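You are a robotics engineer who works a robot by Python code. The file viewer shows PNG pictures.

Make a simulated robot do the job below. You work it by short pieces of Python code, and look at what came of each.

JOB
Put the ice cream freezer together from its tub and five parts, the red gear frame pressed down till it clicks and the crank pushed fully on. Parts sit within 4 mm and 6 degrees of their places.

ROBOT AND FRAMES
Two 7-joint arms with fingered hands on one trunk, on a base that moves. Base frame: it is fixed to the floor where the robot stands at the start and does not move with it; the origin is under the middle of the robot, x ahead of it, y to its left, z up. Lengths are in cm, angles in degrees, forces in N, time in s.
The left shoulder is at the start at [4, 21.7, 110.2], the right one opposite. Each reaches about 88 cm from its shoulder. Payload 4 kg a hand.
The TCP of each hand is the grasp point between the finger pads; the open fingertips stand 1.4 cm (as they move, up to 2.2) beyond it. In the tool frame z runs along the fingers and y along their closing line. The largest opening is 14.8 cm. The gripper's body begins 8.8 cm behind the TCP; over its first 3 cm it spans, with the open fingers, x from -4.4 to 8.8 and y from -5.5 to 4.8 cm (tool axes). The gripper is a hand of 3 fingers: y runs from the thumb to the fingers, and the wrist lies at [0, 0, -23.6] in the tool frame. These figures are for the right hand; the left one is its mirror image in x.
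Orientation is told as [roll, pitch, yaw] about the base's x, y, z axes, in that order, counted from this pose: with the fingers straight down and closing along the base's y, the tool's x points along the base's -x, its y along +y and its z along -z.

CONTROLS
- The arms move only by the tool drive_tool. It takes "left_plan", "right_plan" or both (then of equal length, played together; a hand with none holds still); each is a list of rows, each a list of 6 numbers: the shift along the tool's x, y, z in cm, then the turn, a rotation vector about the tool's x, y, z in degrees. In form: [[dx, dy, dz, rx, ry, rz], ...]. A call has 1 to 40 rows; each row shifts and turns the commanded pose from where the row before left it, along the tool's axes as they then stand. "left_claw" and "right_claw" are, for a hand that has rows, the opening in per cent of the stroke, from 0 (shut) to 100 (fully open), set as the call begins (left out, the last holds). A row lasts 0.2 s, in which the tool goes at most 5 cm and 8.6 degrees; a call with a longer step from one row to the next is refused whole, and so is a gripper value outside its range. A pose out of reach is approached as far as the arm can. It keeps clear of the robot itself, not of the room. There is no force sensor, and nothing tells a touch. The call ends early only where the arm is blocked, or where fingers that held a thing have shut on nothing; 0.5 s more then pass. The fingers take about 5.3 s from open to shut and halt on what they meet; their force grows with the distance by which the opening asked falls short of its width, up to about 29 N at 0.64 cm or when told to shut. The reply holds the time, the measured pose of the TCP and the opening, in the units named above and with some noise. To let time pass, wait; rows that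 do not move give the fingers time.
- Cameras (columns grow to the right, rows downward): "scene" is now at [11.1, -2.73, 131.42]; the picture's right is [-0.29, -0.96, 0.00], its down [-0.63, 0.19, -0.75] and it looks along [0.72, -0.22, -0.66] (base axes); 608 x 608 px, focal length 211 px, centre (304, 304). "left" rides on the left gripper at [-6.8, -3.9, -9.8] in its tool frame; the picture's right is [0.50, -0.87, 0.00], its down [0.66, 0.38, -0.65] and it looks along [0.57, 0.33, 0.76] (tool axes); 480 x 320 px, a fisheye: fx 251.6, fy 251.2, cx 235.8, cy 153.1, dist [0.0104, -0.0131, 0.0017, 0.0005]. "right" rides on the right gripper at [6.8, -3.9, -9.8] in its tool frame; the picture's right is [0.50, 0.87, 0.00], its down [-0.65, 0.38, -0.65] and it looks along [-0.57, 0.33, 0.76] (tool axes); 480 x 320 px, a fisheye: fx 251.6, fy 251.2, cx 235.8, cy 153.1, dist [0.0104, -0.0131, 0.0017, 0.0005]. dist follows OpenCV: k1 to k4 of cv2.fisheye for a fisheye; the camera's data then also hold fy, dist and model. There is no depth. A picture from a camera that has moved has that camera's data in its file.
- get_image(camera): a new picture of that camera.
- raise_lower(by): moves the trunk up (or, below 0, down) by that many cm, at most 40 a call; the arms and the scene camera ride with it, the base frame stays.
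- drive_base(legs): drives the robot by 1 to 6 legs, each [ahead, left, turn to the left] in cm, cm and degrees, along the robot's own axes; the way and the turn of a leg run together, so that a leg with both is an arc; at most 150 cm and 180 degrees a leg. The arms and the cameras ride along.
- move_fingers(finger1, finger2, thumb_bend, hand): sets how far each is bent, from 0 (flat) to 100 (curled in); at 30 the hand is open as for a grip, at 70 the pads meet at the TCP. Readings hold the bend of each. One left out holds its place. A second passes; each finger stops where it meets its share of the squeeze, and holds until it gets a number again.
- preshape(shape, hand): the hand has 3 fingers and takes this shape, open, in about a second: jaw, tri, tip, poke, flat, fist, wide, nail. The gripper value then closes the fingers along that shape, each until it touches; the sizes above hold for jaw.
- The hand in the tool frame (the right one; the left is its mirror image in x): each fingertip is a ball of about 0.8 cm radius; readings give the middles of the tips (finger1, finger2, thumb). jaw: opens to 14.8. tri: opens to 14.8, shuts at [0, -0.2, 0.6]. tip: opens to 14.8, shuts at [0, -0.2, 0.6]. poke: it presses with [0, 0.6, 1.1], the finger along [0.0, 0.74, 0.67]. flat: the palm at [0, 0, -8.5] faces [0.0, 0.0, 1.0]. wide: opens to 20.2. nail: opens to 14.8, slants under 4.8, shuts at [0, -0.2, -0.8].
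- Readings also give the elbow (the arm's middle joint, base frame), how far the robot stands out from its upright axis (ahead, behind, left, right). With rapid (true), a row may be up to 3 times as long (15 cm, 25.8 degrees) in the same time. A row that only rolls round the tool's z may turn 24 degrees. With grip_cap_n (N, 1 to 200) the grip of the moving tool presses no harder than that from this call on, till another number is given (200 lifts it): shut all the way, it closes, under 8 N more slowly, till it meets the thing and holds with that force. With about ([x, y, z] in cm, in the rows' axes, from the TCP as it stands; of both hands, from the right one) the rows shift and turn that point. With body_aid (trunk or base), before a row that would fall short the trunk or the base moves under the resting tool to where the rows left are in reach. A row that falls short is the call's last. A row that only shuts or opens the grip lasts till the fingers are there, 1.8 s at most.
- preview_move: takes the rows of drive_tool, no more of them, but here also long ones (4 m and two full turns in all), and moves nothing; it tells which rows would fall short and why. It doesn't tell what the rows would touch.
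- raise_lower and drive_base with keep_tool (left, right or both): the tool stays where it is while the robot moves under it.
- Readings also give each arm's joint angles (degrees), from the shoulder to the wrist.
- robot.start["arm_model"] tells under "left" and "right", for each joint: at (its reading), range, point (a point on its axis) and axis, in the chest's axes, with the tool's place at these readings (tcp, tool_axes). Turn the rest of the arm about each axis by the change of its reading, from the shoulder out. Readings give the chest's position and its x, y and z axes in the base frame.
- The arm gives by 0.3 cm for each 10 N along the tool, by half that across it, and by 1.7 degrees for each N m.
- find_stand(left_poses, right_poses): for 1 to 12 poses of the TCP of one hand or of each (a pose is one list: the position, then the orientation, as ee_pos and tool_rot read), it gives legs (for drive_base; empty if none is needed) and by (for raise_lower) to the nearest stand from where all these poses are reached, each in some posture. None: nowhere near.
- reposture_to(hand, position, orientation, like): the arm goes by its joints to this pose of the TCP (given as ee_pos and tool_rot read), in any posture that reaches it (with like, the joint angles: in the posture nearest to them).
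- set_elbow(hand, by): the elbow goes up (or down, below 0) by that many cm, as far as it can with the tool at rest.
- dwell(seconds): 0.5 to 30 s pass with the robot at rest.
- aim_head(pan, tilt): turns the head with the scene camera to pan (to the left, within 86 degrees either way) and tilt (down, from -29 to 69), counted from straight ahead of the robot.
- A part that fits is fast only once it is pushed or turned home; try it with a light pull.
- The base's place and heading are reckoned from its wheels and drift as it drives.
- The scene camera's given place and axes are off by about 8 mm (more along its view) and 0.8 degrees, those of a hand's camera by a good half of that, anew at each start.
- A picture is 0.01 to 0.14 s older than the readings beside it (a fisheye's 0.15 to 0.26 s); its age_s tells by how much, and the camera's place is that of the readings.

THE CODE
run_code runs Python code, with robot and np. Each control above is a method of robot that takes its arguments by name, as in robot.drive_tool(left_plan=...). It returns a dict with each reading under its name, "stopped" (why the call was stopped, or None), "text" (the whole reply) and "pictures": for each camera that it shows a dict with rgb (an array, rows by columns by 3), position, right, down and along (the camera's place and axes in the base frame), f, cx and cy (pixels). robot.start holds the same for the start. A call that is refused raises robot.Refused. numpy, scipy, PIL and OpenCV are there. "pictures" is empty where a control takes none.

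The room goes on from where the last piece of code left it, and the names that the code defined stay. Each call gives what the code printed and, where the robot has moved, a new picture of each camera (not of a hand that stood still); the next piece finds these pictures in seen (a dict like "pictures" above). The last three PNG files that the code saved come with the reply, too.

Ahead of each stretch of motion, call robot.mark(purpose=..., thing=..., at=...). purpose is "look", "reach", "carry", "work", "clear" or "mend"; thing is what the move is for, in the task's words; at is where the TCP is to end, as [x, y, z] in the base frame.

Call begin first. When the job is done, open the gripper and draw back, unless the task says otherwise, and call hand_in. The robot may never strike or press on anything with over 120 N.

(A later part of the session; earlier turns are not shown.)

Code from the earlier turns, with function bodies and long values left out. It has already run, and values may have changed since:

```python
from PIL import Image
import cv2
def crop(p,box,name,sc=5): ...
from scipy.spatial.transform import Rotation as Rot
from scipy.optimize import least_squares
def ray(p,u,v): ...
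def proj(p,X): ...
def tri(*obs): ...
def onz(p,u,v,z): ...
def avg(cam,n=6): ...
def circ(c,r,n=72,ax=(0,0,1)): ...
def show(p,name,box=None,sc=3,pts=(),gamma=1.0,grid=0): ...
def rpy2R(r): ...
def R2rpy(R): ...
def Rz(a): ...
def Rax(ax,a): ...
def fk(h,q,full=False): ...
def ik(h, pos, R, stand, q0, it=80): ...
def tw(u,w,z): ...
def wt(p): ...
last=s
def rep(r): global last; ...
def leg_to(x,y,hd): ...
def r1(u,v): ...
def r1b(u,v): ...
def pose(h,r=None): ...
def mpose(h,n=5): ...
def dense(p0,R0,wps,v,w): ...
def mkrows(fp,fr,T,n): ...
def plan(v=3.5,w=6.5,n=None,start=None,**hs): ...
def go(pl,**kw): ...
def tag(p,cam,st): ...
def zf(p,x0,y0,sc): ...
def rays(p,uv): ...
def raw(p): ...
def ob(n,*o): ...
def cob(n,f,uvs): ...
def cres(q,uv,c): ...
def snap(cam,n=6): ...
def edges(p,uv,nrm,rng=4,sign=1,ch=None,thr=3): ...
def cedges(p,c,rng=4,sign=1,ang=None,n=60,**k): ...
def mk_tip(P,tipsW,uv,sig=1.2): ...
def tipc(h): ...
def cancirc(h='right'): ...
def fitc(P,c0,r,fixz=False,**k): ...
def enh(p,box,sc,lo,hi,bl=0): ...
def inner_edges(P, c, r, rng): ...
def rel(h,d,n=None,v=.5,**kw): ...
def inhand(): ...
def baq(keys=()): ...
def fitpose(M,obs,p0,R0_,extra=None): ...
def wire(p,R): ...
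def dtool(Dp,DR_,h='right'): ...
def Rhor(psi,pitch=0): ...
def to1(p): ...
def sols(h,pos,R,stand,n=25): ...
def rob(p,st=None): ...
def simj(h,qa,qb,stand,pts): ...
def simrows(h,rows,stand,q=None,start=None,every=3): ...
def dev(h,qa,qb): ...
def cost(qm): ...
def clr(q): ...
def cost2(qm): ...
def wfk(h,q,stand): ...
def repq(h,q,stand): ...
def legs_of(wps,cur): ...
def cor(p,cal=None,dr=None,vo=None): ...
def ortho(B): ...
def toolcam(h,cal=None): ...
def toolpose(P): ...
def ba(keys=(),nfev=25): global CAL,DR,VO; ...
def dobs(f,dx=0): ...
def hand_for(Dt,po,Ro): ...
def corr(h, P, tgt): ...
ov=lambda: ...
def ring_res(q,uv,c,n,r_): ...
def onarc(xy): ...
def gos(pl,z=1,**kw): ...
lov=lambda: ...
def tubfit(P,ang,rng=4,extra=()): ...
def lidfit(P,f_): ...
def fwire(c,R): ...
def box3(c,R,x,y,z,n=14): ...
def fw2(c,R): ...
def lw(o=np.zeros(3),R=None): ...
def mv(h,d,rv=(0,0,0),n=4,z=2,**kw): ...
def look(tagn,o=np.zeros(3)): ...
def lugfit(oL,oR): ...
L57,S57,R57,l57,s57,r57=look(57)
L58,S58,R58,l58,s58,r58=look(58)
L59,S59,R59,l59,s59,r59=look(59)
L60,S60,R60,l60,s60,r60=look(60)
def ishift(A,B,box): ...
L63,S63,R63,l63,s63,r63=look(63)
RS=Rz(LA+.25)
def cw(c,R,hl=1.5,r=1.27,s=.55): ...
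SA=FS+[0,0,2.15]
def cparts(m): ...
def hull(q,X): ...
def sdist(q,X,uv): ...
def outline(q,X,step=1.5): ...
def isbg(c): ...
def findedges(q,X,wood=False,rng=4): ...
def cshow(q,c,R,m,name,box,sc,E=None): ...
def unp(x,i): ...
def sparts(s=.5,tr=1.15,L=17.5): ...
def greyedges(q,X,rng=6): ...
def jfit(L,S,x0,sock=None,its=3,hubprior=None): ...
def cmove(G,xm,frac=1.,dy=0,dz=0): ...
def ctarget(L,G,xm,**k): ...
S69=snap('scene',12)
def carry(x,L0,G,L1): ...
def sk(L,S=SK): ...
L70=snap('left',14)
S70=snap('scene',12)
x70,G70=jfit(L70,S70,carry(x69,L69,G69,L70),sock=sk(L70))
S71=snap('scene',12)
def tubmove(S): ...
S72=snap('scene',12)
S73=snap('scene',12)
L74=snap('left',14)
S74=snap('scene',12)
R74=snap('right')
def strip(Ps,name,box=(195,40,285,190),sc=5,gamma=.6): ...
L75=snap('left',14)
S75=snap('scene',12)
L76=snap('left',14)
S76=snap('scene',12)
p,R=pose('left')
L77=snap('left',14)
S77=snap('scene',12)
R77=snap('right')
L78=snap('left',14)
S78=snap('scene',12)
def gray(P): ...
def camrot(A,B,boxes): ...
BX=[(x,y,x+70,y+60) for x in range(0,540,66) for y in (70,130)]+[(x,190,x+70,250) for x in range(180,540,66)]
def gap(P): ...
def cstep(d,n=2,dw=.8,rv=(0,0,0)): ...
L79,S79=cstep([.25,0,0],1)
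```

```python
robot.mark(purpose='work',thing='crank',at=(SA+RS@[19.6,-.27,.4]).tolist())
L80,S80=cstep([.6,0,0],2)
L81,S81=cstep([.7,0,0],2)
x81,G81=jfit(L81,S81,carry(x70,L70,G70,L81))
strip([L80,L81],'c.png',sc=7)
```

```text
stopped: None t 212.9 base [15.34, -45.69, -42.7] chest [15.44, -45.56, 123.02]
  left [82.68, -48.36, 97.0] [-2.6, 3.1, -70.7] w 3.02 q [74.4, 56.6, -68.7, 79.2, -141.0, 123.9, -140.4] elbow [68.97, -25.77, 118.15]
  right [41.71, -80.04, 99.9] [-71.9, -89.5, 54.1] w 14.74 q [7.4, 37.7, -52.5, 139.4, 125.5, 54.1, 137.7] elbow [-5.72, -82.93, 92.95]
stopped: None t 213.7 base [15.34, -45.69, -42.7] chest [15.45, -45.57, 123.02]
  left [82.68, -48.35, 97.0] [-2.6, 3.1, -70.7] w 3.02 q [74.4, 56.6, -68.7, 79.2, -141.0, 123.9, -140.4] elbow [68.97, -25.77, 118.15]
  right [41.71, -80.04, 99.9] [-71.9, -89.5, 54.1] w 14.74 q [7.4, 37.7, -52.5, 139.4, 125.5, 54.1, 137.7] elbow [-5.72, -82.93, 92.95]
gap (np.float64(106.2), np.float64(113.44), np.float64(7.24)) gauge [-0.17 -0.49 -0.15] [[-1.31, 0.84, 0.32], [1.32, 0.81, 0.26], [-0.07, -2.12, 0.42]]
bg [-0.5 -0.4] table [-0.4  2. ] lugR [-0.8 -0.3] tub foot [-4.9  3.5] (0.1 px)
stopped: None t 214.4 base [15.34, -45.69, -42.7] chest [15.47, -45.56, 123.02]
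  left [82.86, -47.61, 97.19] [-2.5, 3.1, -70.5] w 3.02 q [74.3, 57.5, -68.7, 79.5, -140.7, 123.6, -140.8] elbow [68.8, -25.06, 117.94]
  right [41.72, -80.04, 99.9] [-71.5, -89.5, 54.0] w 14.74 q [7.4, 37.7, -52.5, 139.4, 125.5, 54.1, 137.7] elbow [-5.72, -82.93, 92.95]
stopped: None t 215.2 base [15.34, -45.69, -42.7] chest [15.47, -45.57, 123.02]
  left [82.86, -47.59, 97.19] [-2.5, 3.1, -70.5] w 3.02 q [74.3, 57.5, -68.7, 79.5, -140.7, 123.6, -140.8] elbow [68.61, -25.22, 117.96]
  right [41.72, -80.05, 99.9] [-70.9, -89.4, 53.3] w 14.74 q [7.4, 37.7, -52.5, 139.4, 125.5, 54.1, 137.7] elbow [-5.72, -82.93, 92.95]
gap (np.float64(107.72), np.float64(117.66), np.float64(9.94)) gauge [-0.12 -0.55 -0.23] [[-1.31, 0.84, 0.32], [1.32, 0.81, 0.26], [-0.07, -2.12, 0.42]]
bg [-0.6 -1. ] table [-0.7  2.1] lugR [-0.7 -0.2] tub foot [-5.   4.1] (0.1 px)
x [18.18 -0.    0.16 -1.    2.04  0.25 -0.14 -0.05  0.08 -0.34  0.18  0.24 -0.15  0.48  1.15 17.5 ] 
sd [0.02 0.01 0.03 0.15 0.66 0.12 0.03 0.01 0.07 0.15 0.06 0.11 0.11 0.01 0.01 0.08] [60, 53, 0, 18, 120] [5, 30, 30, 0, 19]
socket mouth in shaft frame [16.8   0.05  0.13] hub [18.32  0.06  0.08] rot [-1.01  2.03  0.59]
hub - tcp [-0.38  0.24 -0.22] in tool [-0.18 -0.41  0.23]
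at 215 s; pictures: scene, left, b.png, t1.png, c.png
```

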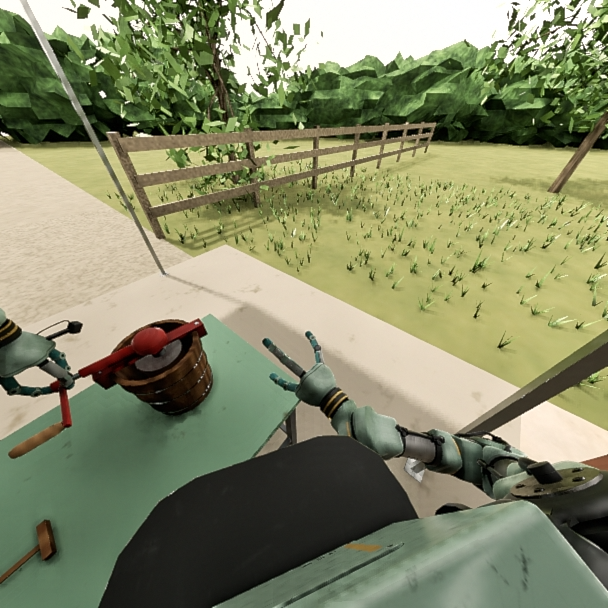

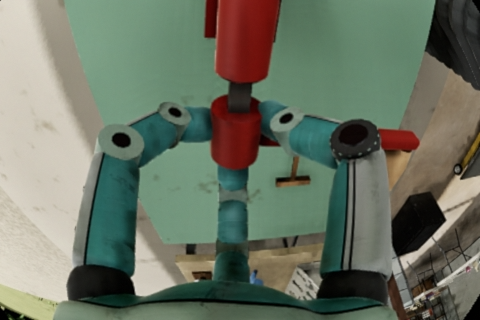

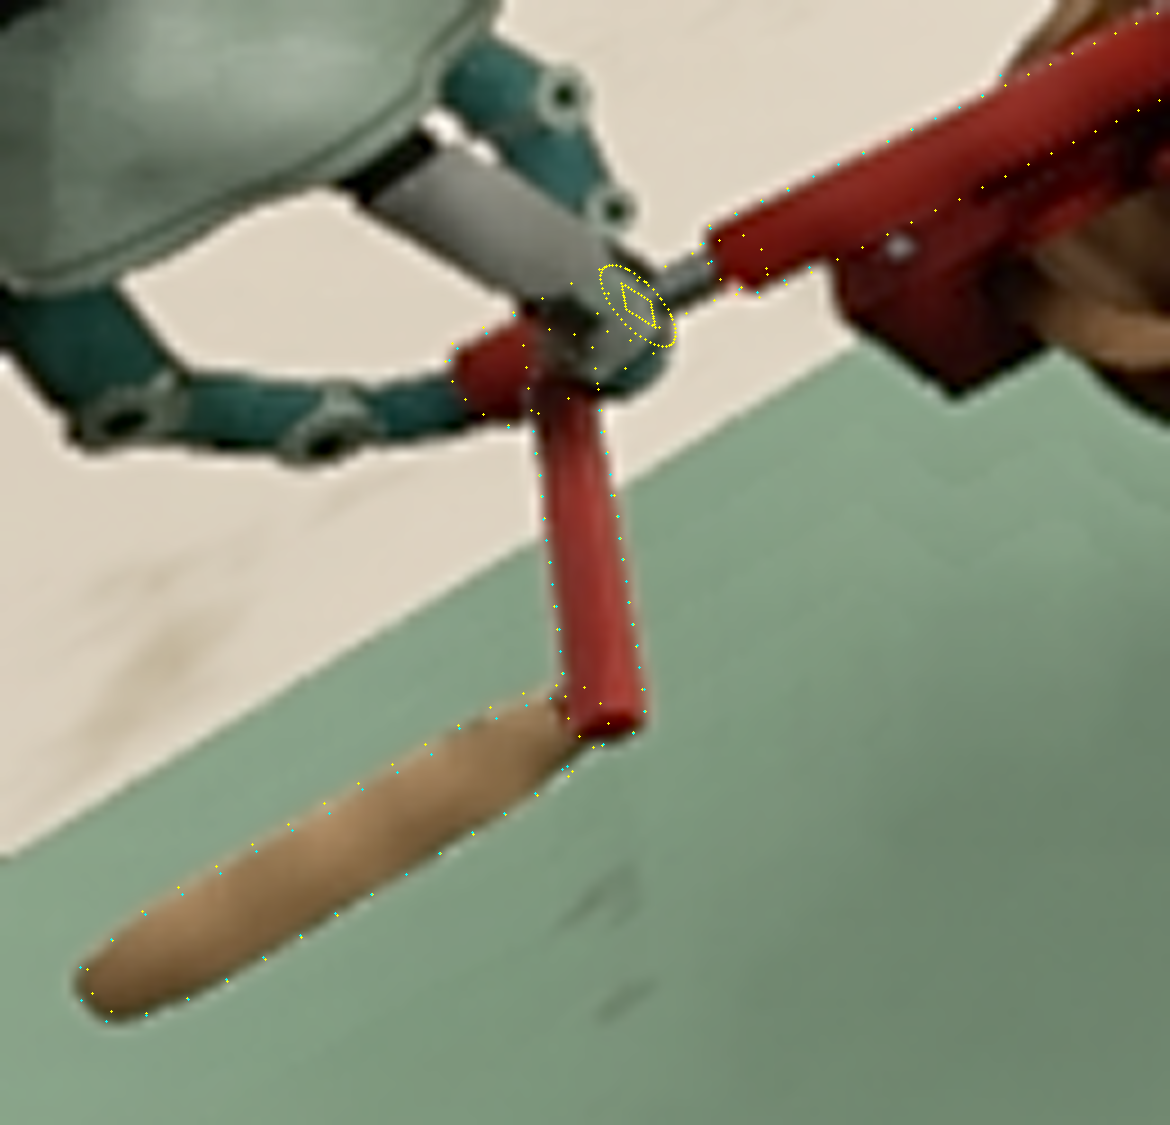

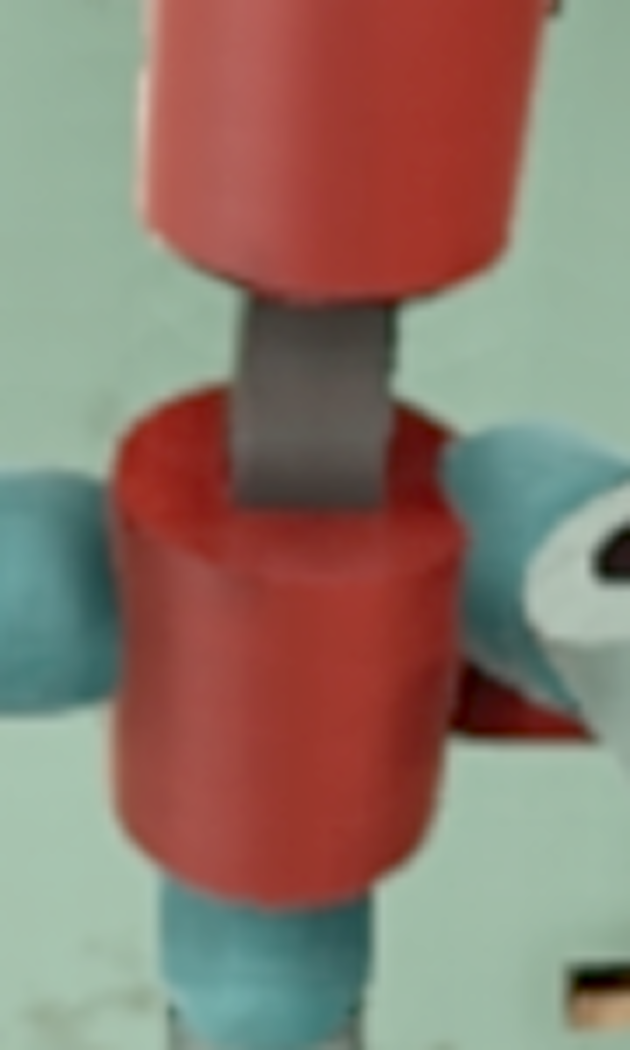

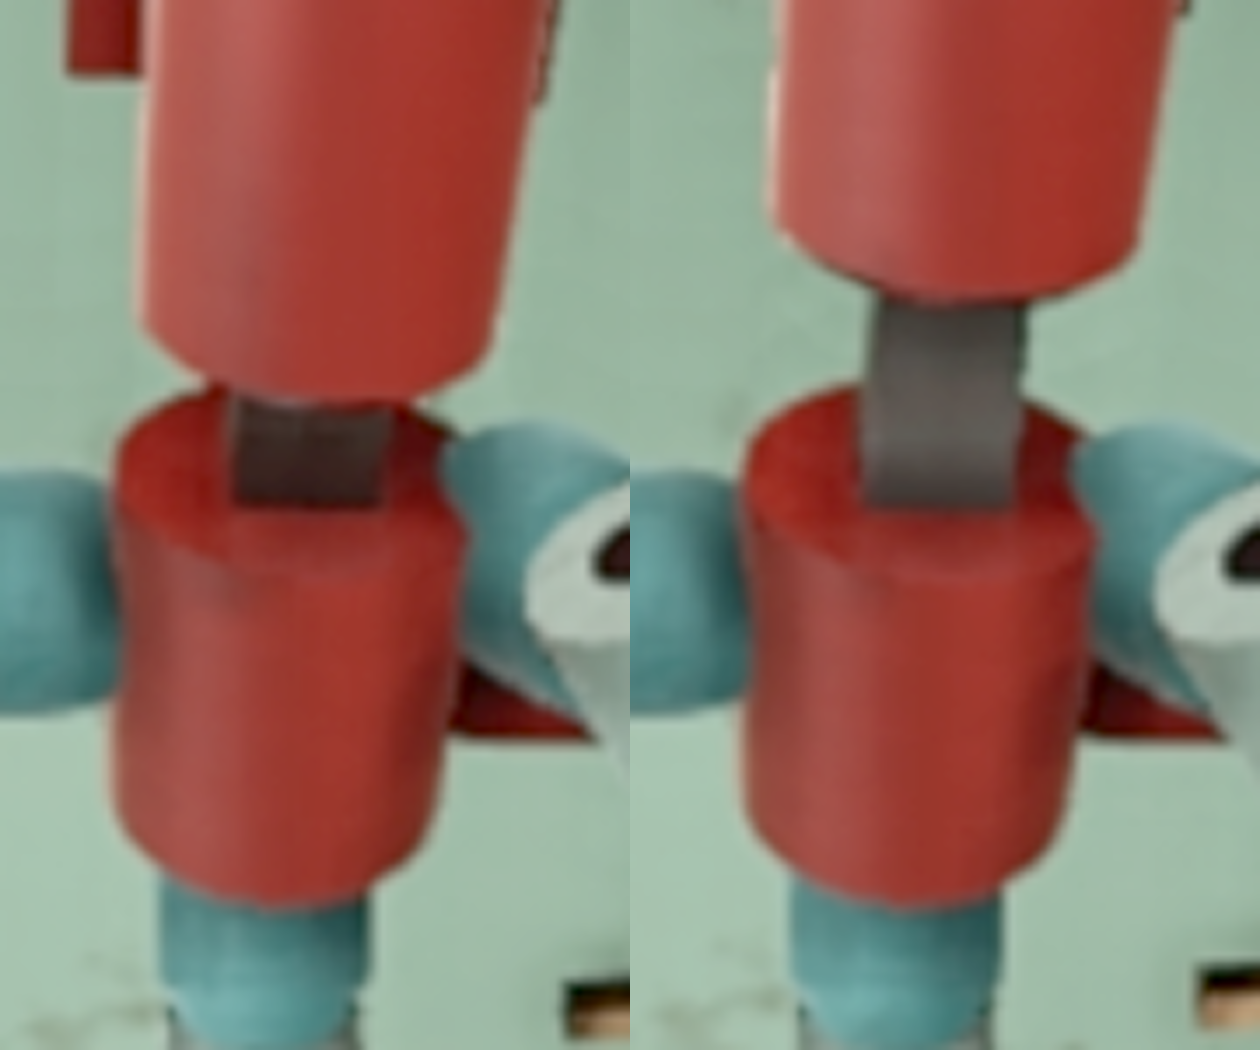

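```python
L82,S82=cstep([.85,0,0],3)
x82,G82=jfit(L82,S82,carry(x81,L81,G81,L82))
d10=show(cor(L82),'c.png',(160,0,320,180),7,gamma=.6)
```

```text
stopped: None t 216.2 base [15.33, -45.68, -42.7] chest [15.47, -45.51, 123.02]
  left [82.81, -46.73, 96.82] [-2.5, 3.2, -70.6] w 3.01 q [73.9, 58.3, -68.8, 79.5, -140.4, 123.2, -141.3] elbow [68.48, -24.56, 118.12]
  right [41.87, -80.11, 99.98] [-70.7, -89.5, 53.2] w 14.74 q [7.4, 37.7, -52.5, 139.4, 125.5, 54.1, 137.7] elbow [-5.72, -82.93, 92.95]
stopped: None t 217.0 base [15.34, -45.69, -42.7] chest [15.47, -45.52, 123.02]
  left [82.95, -46.69, 96.93] [-2.5, 3.2, -70.7] w 3.01 q [74.0, 58.4, -68.8, 79.6, -140.4, 123.2, -141.3] elbow [68.48, -24.56, 118.12]
  right [41.85, -80.13, 99.99] [-72.1, -89.5, 54.3] w 14.74 q [7.4, 37.7, -52.5, 139.4, 125.5, 54.1, 137.7] elbow [-5.72, -82.93, 92.95]
gap (np.float64(108.64), np.float64(117.92), np.float64(9.28)) gauge [ 0.03 -0.01 -0.03] [[-1.24, 0.76, 0.32], [1.48, 0.73, 0.38], [0.03, -2.15, 0.5]]
bg [-0.1 -0.1] table [0.1 0.2] lugR [ 0.  -0.1] tub foot [-0.1  0.3] (0.1 px)
x [19.17  0.09  0.06 -1.27  2.04  0.81  0.01 -0.    0.16 -0.33  0.04  0.27 -0.23  0.47  1.19 17.5 ] 
sd [0.02 0.01 0.03 0.16 0.65 0.13 0.03 0.01 0.07 0.11 0.06 0.11 0.11 0.   0.01 0.08] [58, 44, 1, 39, 111] [4, 29, 30, 0, 20]
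socket mouth in shaft frame [17.65  0.08 -0.04] hub [19.16  0.11 -0.09] rot [-1.28  2.04  1.14]
hub - tcp [-0.36  0.27 -0.26] in tool [-0.15 -0.42  0.27]
at 217 s; pictures: scene, left, a.png, b.png, c.png
```

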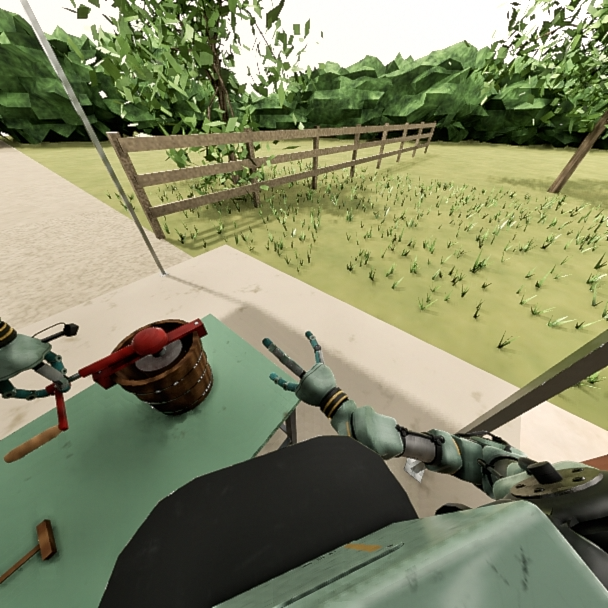

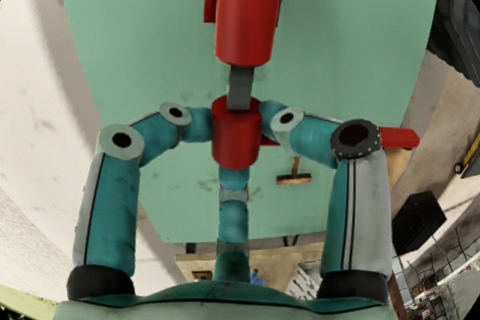

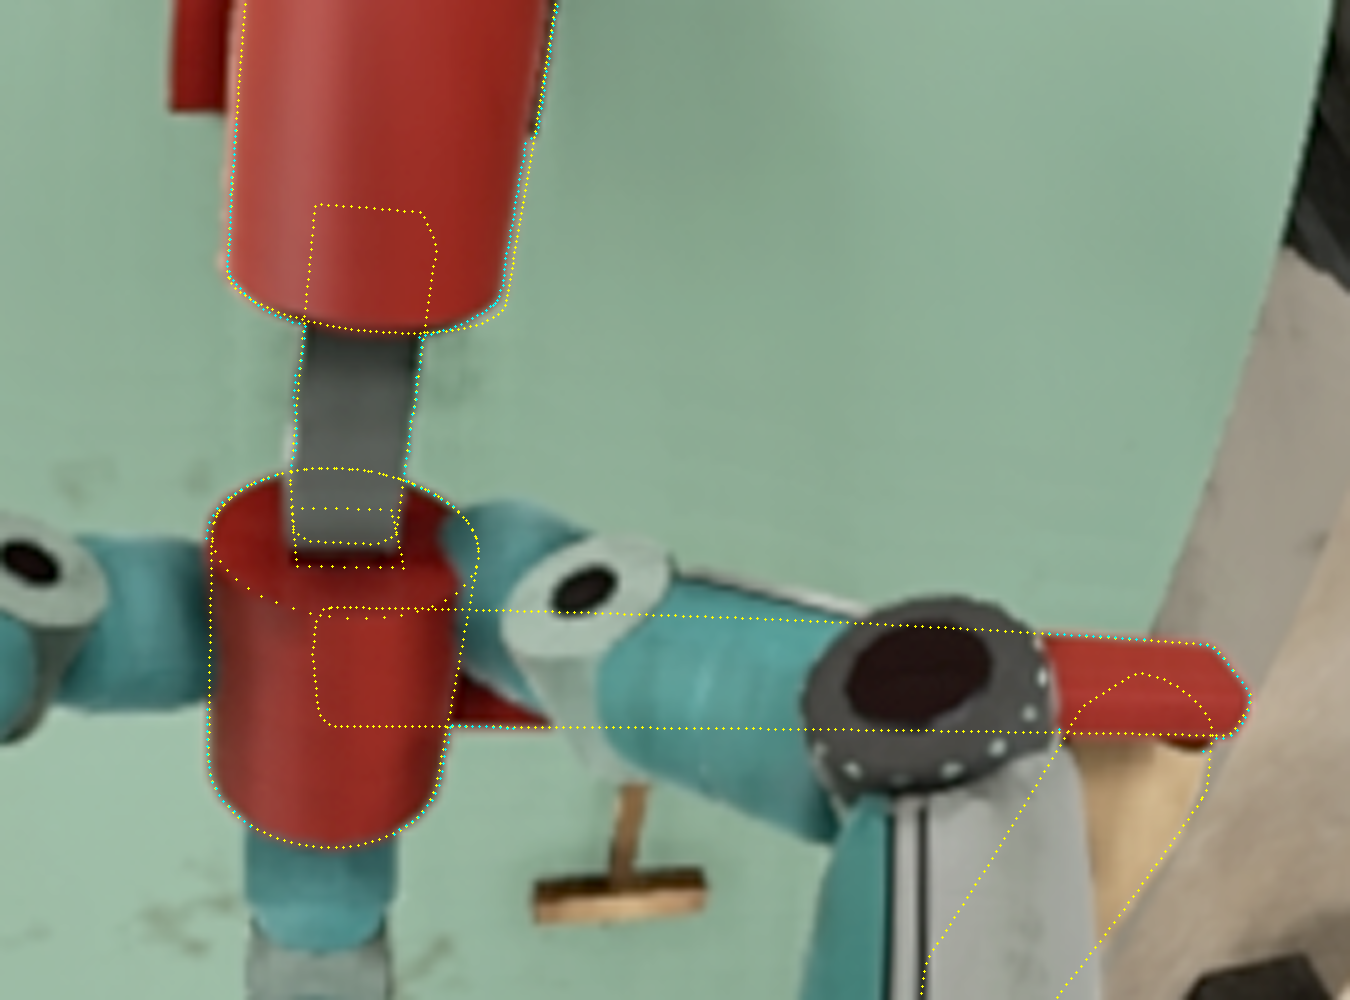

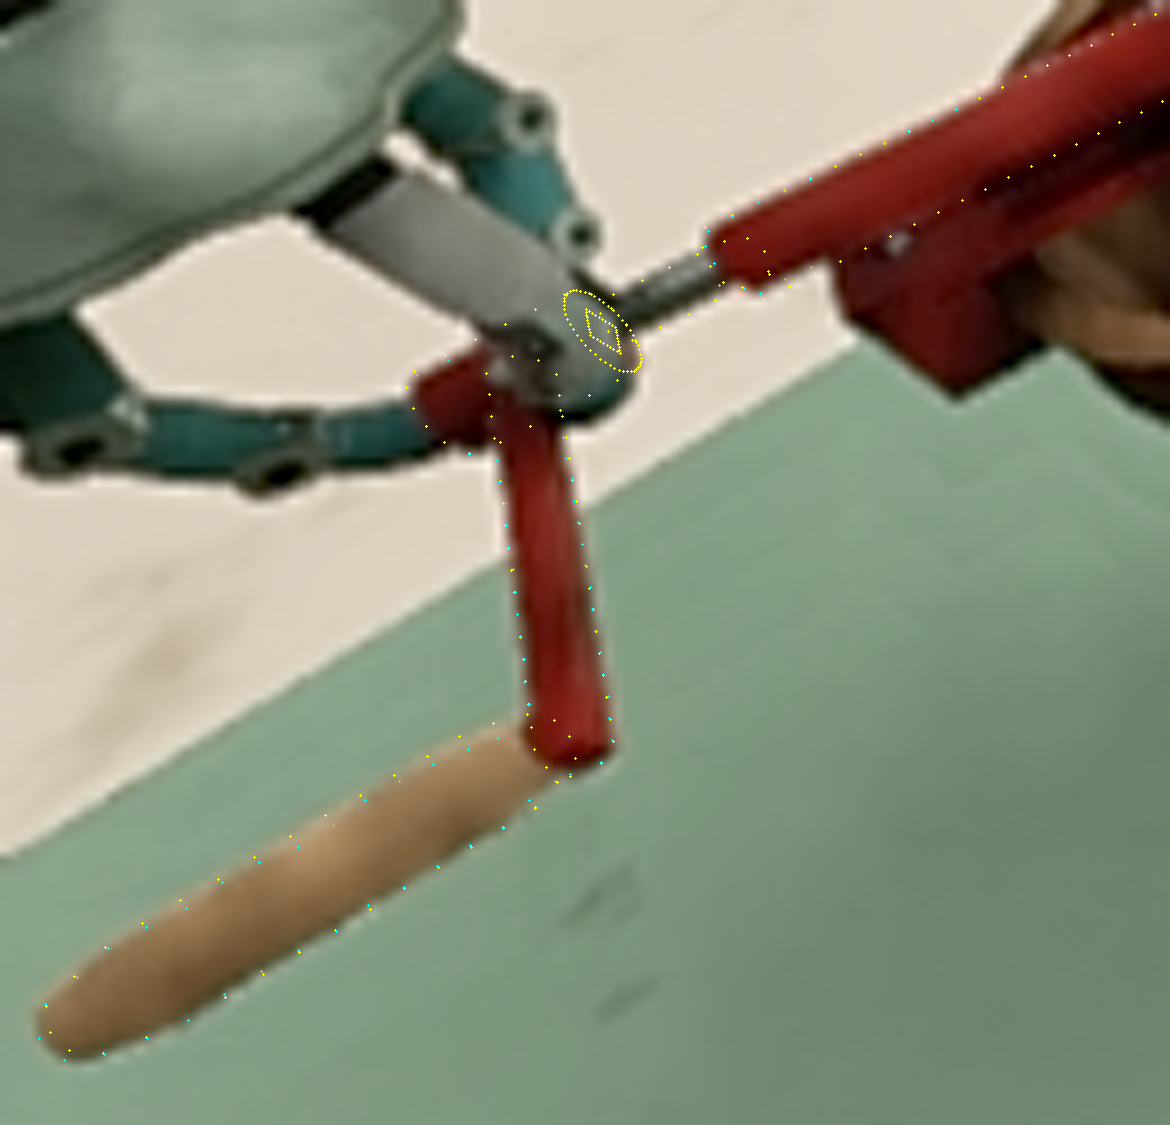

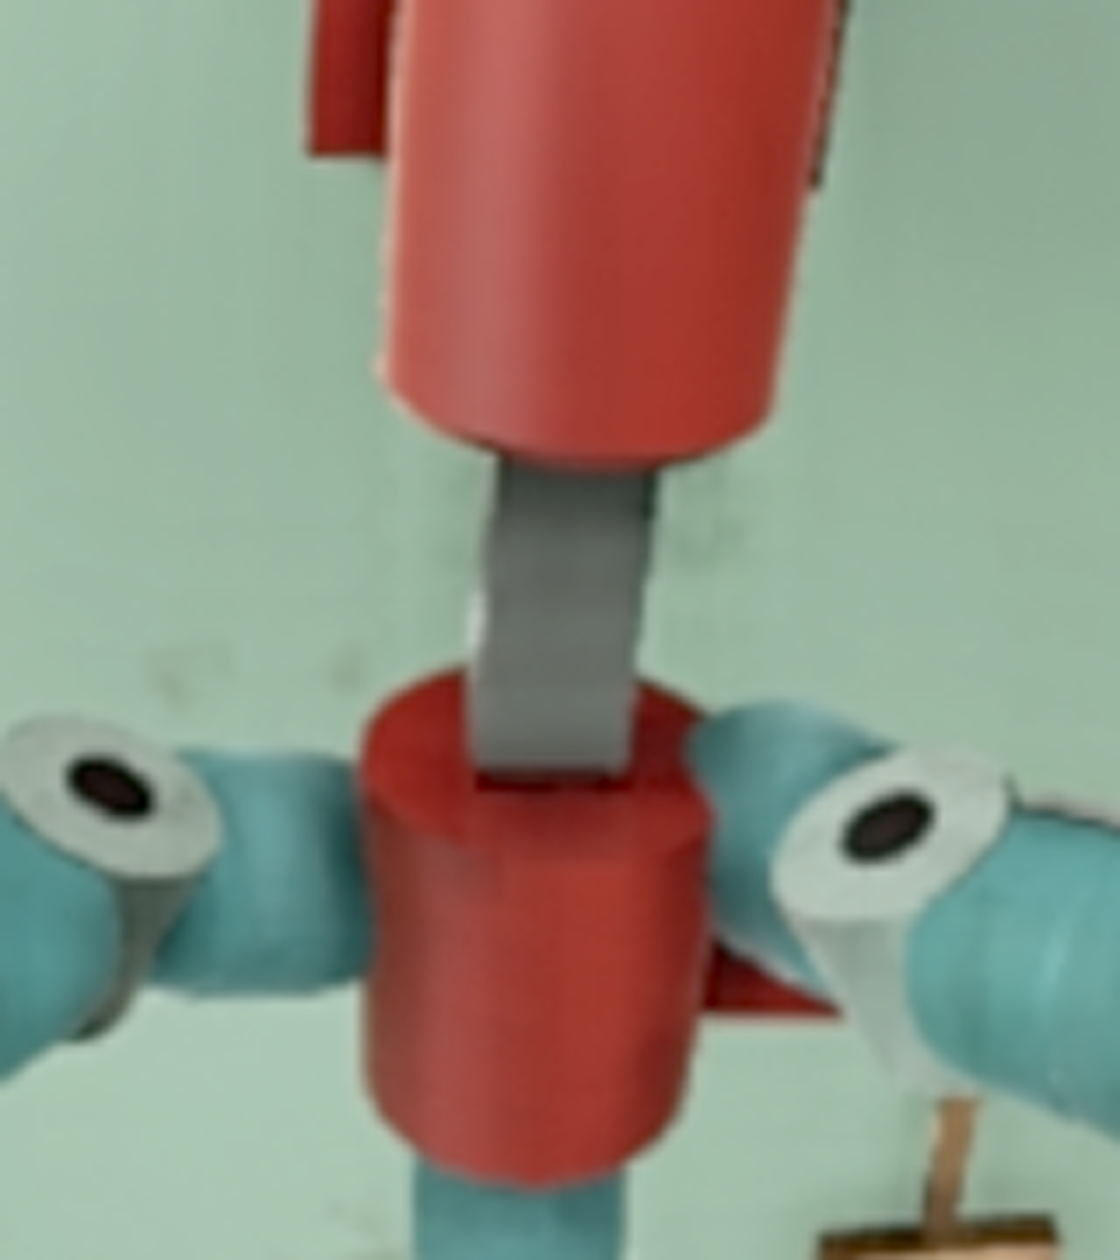

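```python
robot.mark(purpose='work',thing='crank',at=(SA+RS@[16.9,-.27,.45]).tolist())
p,R=pose('left');dR=Rot.from_rotvec(np.radians(RS@[1.2,-1.0,-.7])).as_matrix();m=RS@[-1.87,.27,-.26];off=m-dR@m+RS@[0,-.07,.15]
go(plan(n=7,left=[(p+off+RS@[-.12,0,0],dR@R),(p+off+RS@[-.5,0,0],dR@R),(p+off+RS@[-1.0,0,0],dR@R)]));rep(robot.dwell(seconds=.6))
L83=snap('left',14);S83=snap('scene',12);print('gauge',(RS.T@camrot(S70,S83,BX)).round(2))
x83,G83=jfit(L83,S83,carry(x82,L82,G82,L83))
d10=show(cor(L83),'c.png',(160,0,320,180),7,gamma=.6)
```

```text
stopped: None t 219.0 base [15.34, -45.69, -42.7] chest [15.59, -45.51, 123.39]
  left [82.71, -47.8, 97.12] [-2.7, 4.7, -71.2] w 3.01 q [75.9, 56.3, -71.6, 77.7, -140.4, 124.0, -141.7] elbow [68.82, -26.14, 118.66]
  right [41.84, -80.13, 99.96] [-68.1, -89.5, 50.4] w 14.74 q [7.0, 37.6, -52.4, 138.8, 125.0, 53.3, 138.5] elbow [-5.88, -82.91, 93.24]
stopped: None t 219.6 base [15.34, -45.69, -42.7] chest [15.61, -45.52, 123.38]
  left [82.71, -47.81, 97.11] [-2.7, 4.8, -71.2] w 2.98 q [75.9, 56.3, -71.6, 77.7, -140.4, 124.0, -141.7] elbow [68.82, -26.14, 118.66]
  right [41.86, -80.13, 99.98] [-70.6, -89.6, 52.9] w 14.74 q [7.0, 37.6, -52.4, 138.8, 125.0, 53.3, 138.5] elbow [-5.88, -82.91, 93.24]
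gauge [-0.01  0.27  0.14]
x [18.06 -0.08  0.21 -0.15  1.17  0.17 -0.13 -0.12  0.14 -0.55  0.13  0.3  -0.21  0.48  1.15 17.5 ] 
sd [0.02 0.01 0.03 0.17 0.68 0.13 0.03 0.01 0.07 0.14 0.06 0.11 0.11 0.01 0.01 0.08] [57, 43, 1, 11, 122] [4, 29, 30, 0, 18]
socket mouth in shaft frame [16.68  0.04  0.11] hub [18.2   0.06  0.07] rot [-0.15  1.17  0.72]
hub - tcp [-0.35  0.29 -0.27] in tool [-0.15 -0.42  0.27]
at 220 s; pictures: scene, left, a.png, b.png, c.png
```

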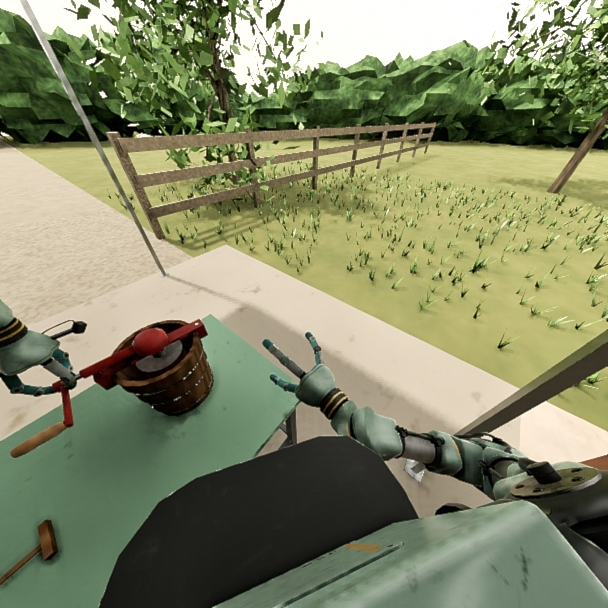

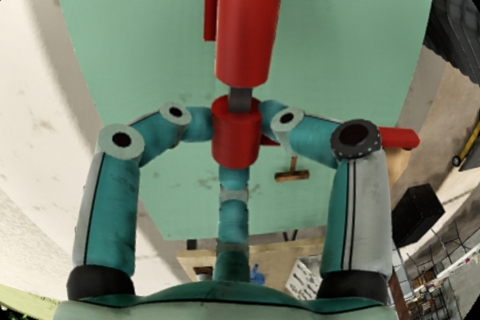

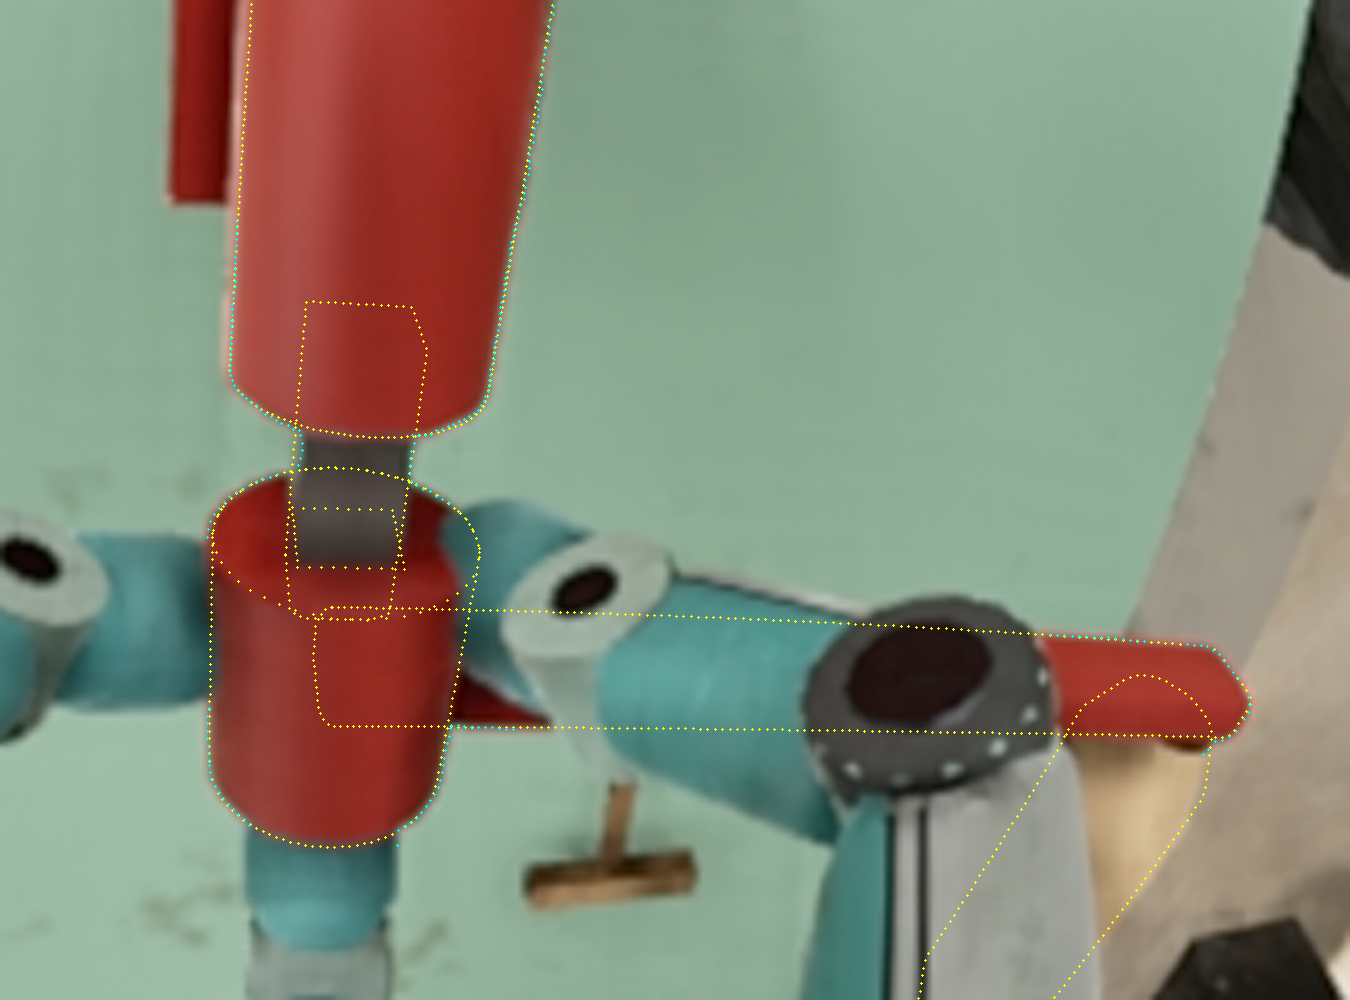

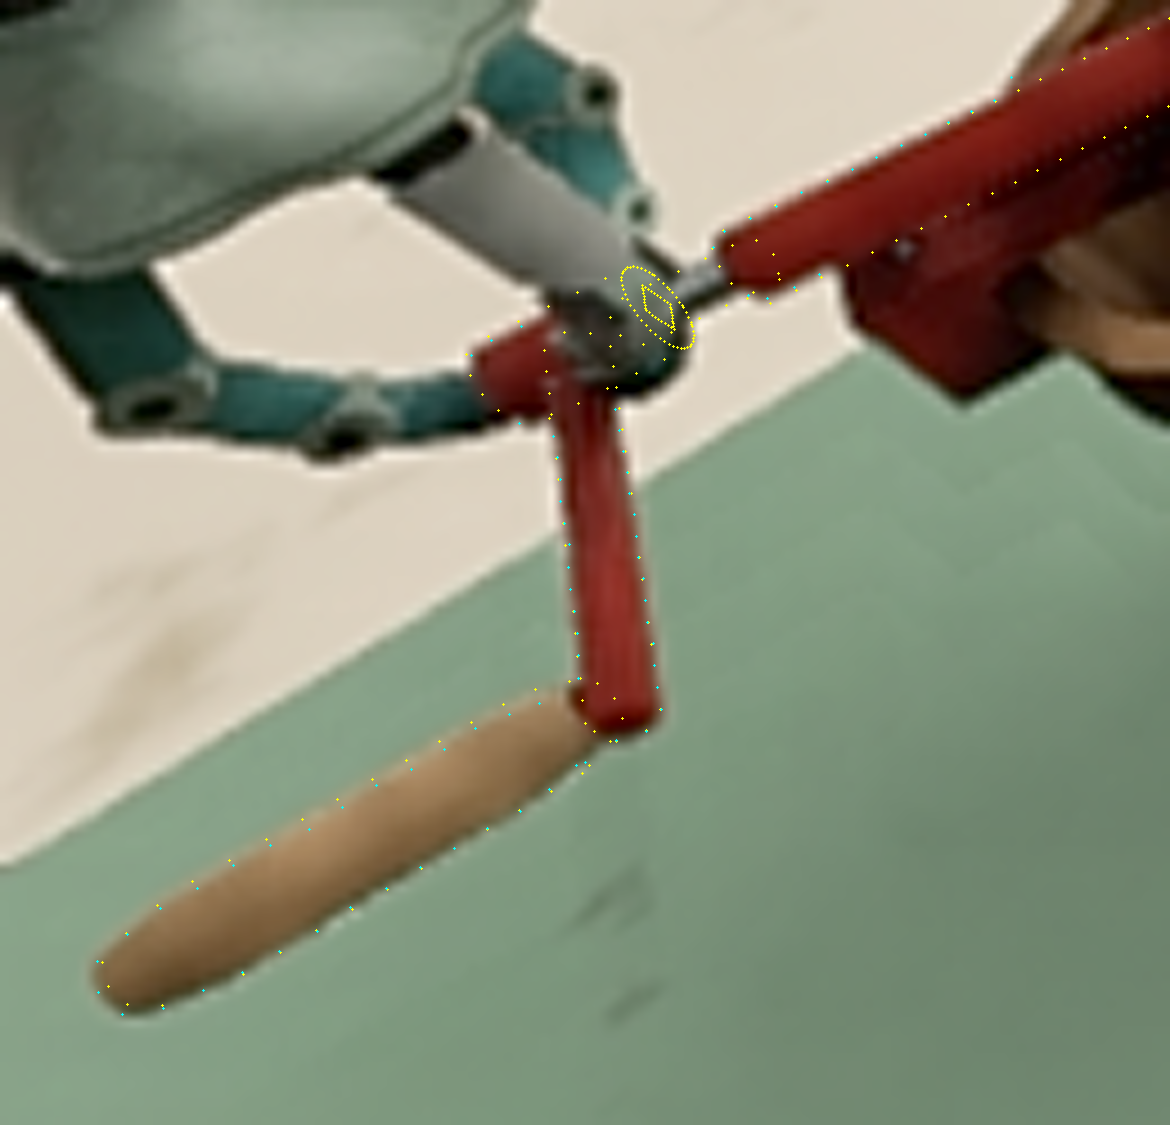

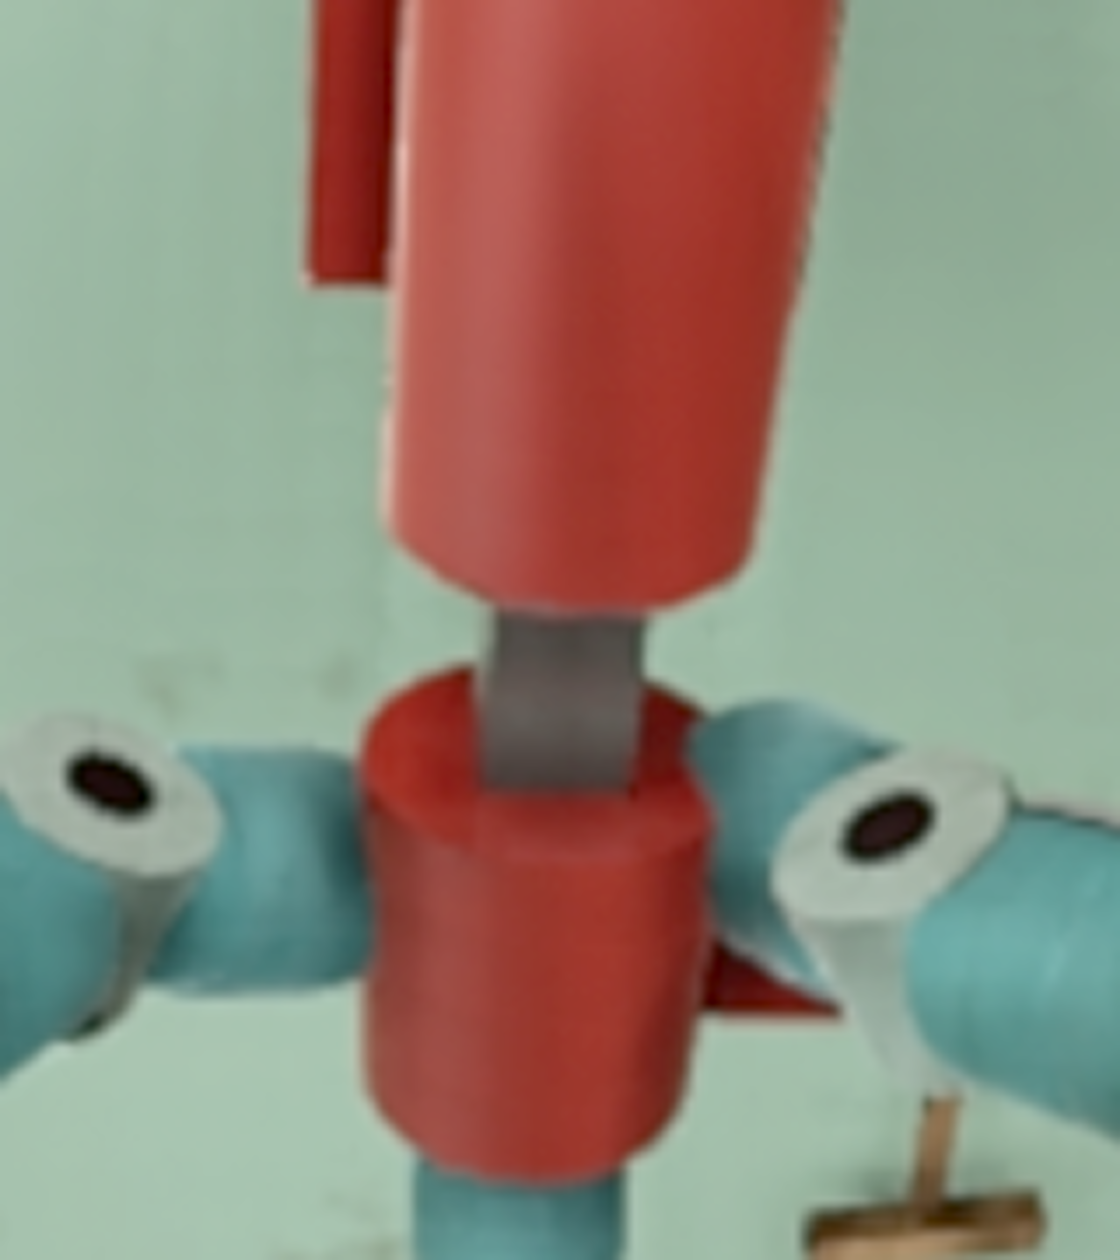

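```python
def tubmove(S): print('bg',np.round(ishift(S83,S,(100,110,440,270))*10,1),'table corner',np.round(ishift(S83,S,(215,310,262,365))*10,1),'lugR',np.round(ishift(S83,S,(185,312,210,345))*10,1),'tub foot',np.round(ishift(S83,S,(140,395,215,420))*10,1),'(0.1 px)')
p,R=pose('left');go(plan(n=4,left=[(p+RS@[-1.4,0,0],R)]))
L84,S84=cstep([-.85,0,0],4)
strip([S83,S84],'b.png',(40,340,130,440),7,.7)
strip([L76,L84],'a.png',sc=7);Image.open('b.png').save('b.png')
show(cor(L84),'c.png',(130,0,440,220),4,gamma=.7)
```

```text
stopped: None t 220.8 base [15.34, -45.69, -42.7] chest [15.6, -45.53, 123.38]
  left [82.47, -48.97, 97.22] [-2.7, 4.8, -71.2] w 3.01 q [76.3, 54.7, -71.9, 77.3, -140.6, 124.3, -140.7] elbow [68.94, -26.95, 118.88]
  right [41.85, -80.14, 99.98] [-70.9, -89.5, 53.3] w 14.74 q [7.0, 37.6, -52.4, 138.8, 125.0, 53.3, 138.5] elbow [-5.88, -82.91, 93.24]
stopped: None t 221.9 base [15.34, -45.67, -42.6] chest [15.52, -45.33, 123.41]
  left [82.42, -49.3, 97.14] [-2.6, 4.9, -70.9] w 3.01 q [76.5, 54.1, -72.2, 77.1, -140.8, 124.4, -140.2] elbow [69.3, -27.14, 118.76]
  right [41.92, -79.9, 99.91] [-73.4, -89.5, 55.8] w 14.74 q [7.0, 37.6, -52.4, 138.8, 125.0, 53.3, 138.5] elbow [-5.88, -82.91, 93.24]
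stopped: None t 222.7 base [15.34, -45.68, -42.7] chest [15.5, -45.31, 123.41]
  left [82.42, -49.33, 97.14] [-2.6, 5.0, -70.9] w 3.02 q [76.6, 54.1, -72.3, 76.9, -140.8, 124.4, -140.3] elbow [69.14, -27.39, 118.24]
  right [41.9, -79.92, 99.91] [-74.5, -89.5, 56.8] w 14.74 q [7.1, 37.6, -52.4, 138.7, 125.1, 53.3, 138.5] elbow [-5.9, -82.82, 93.23]
gap (np.float64(118.06), np.float64(124.18), np.float64(6.12)) gauge [-0.18  1.58  0.96] [[-1.21, 0.88, 0.26], [1.48, 0.73, 0.38], [-0.06, -2.14, 0.43]]
bg [1.3 3.5] table corner [ 0.4 -1.4] lugR [ 4.4 -0.7] tub foot [ 2.5 -3.7] (0.1 px)
at 223 s; pictures: scene, right, left, a.png, b.png, c.png
```

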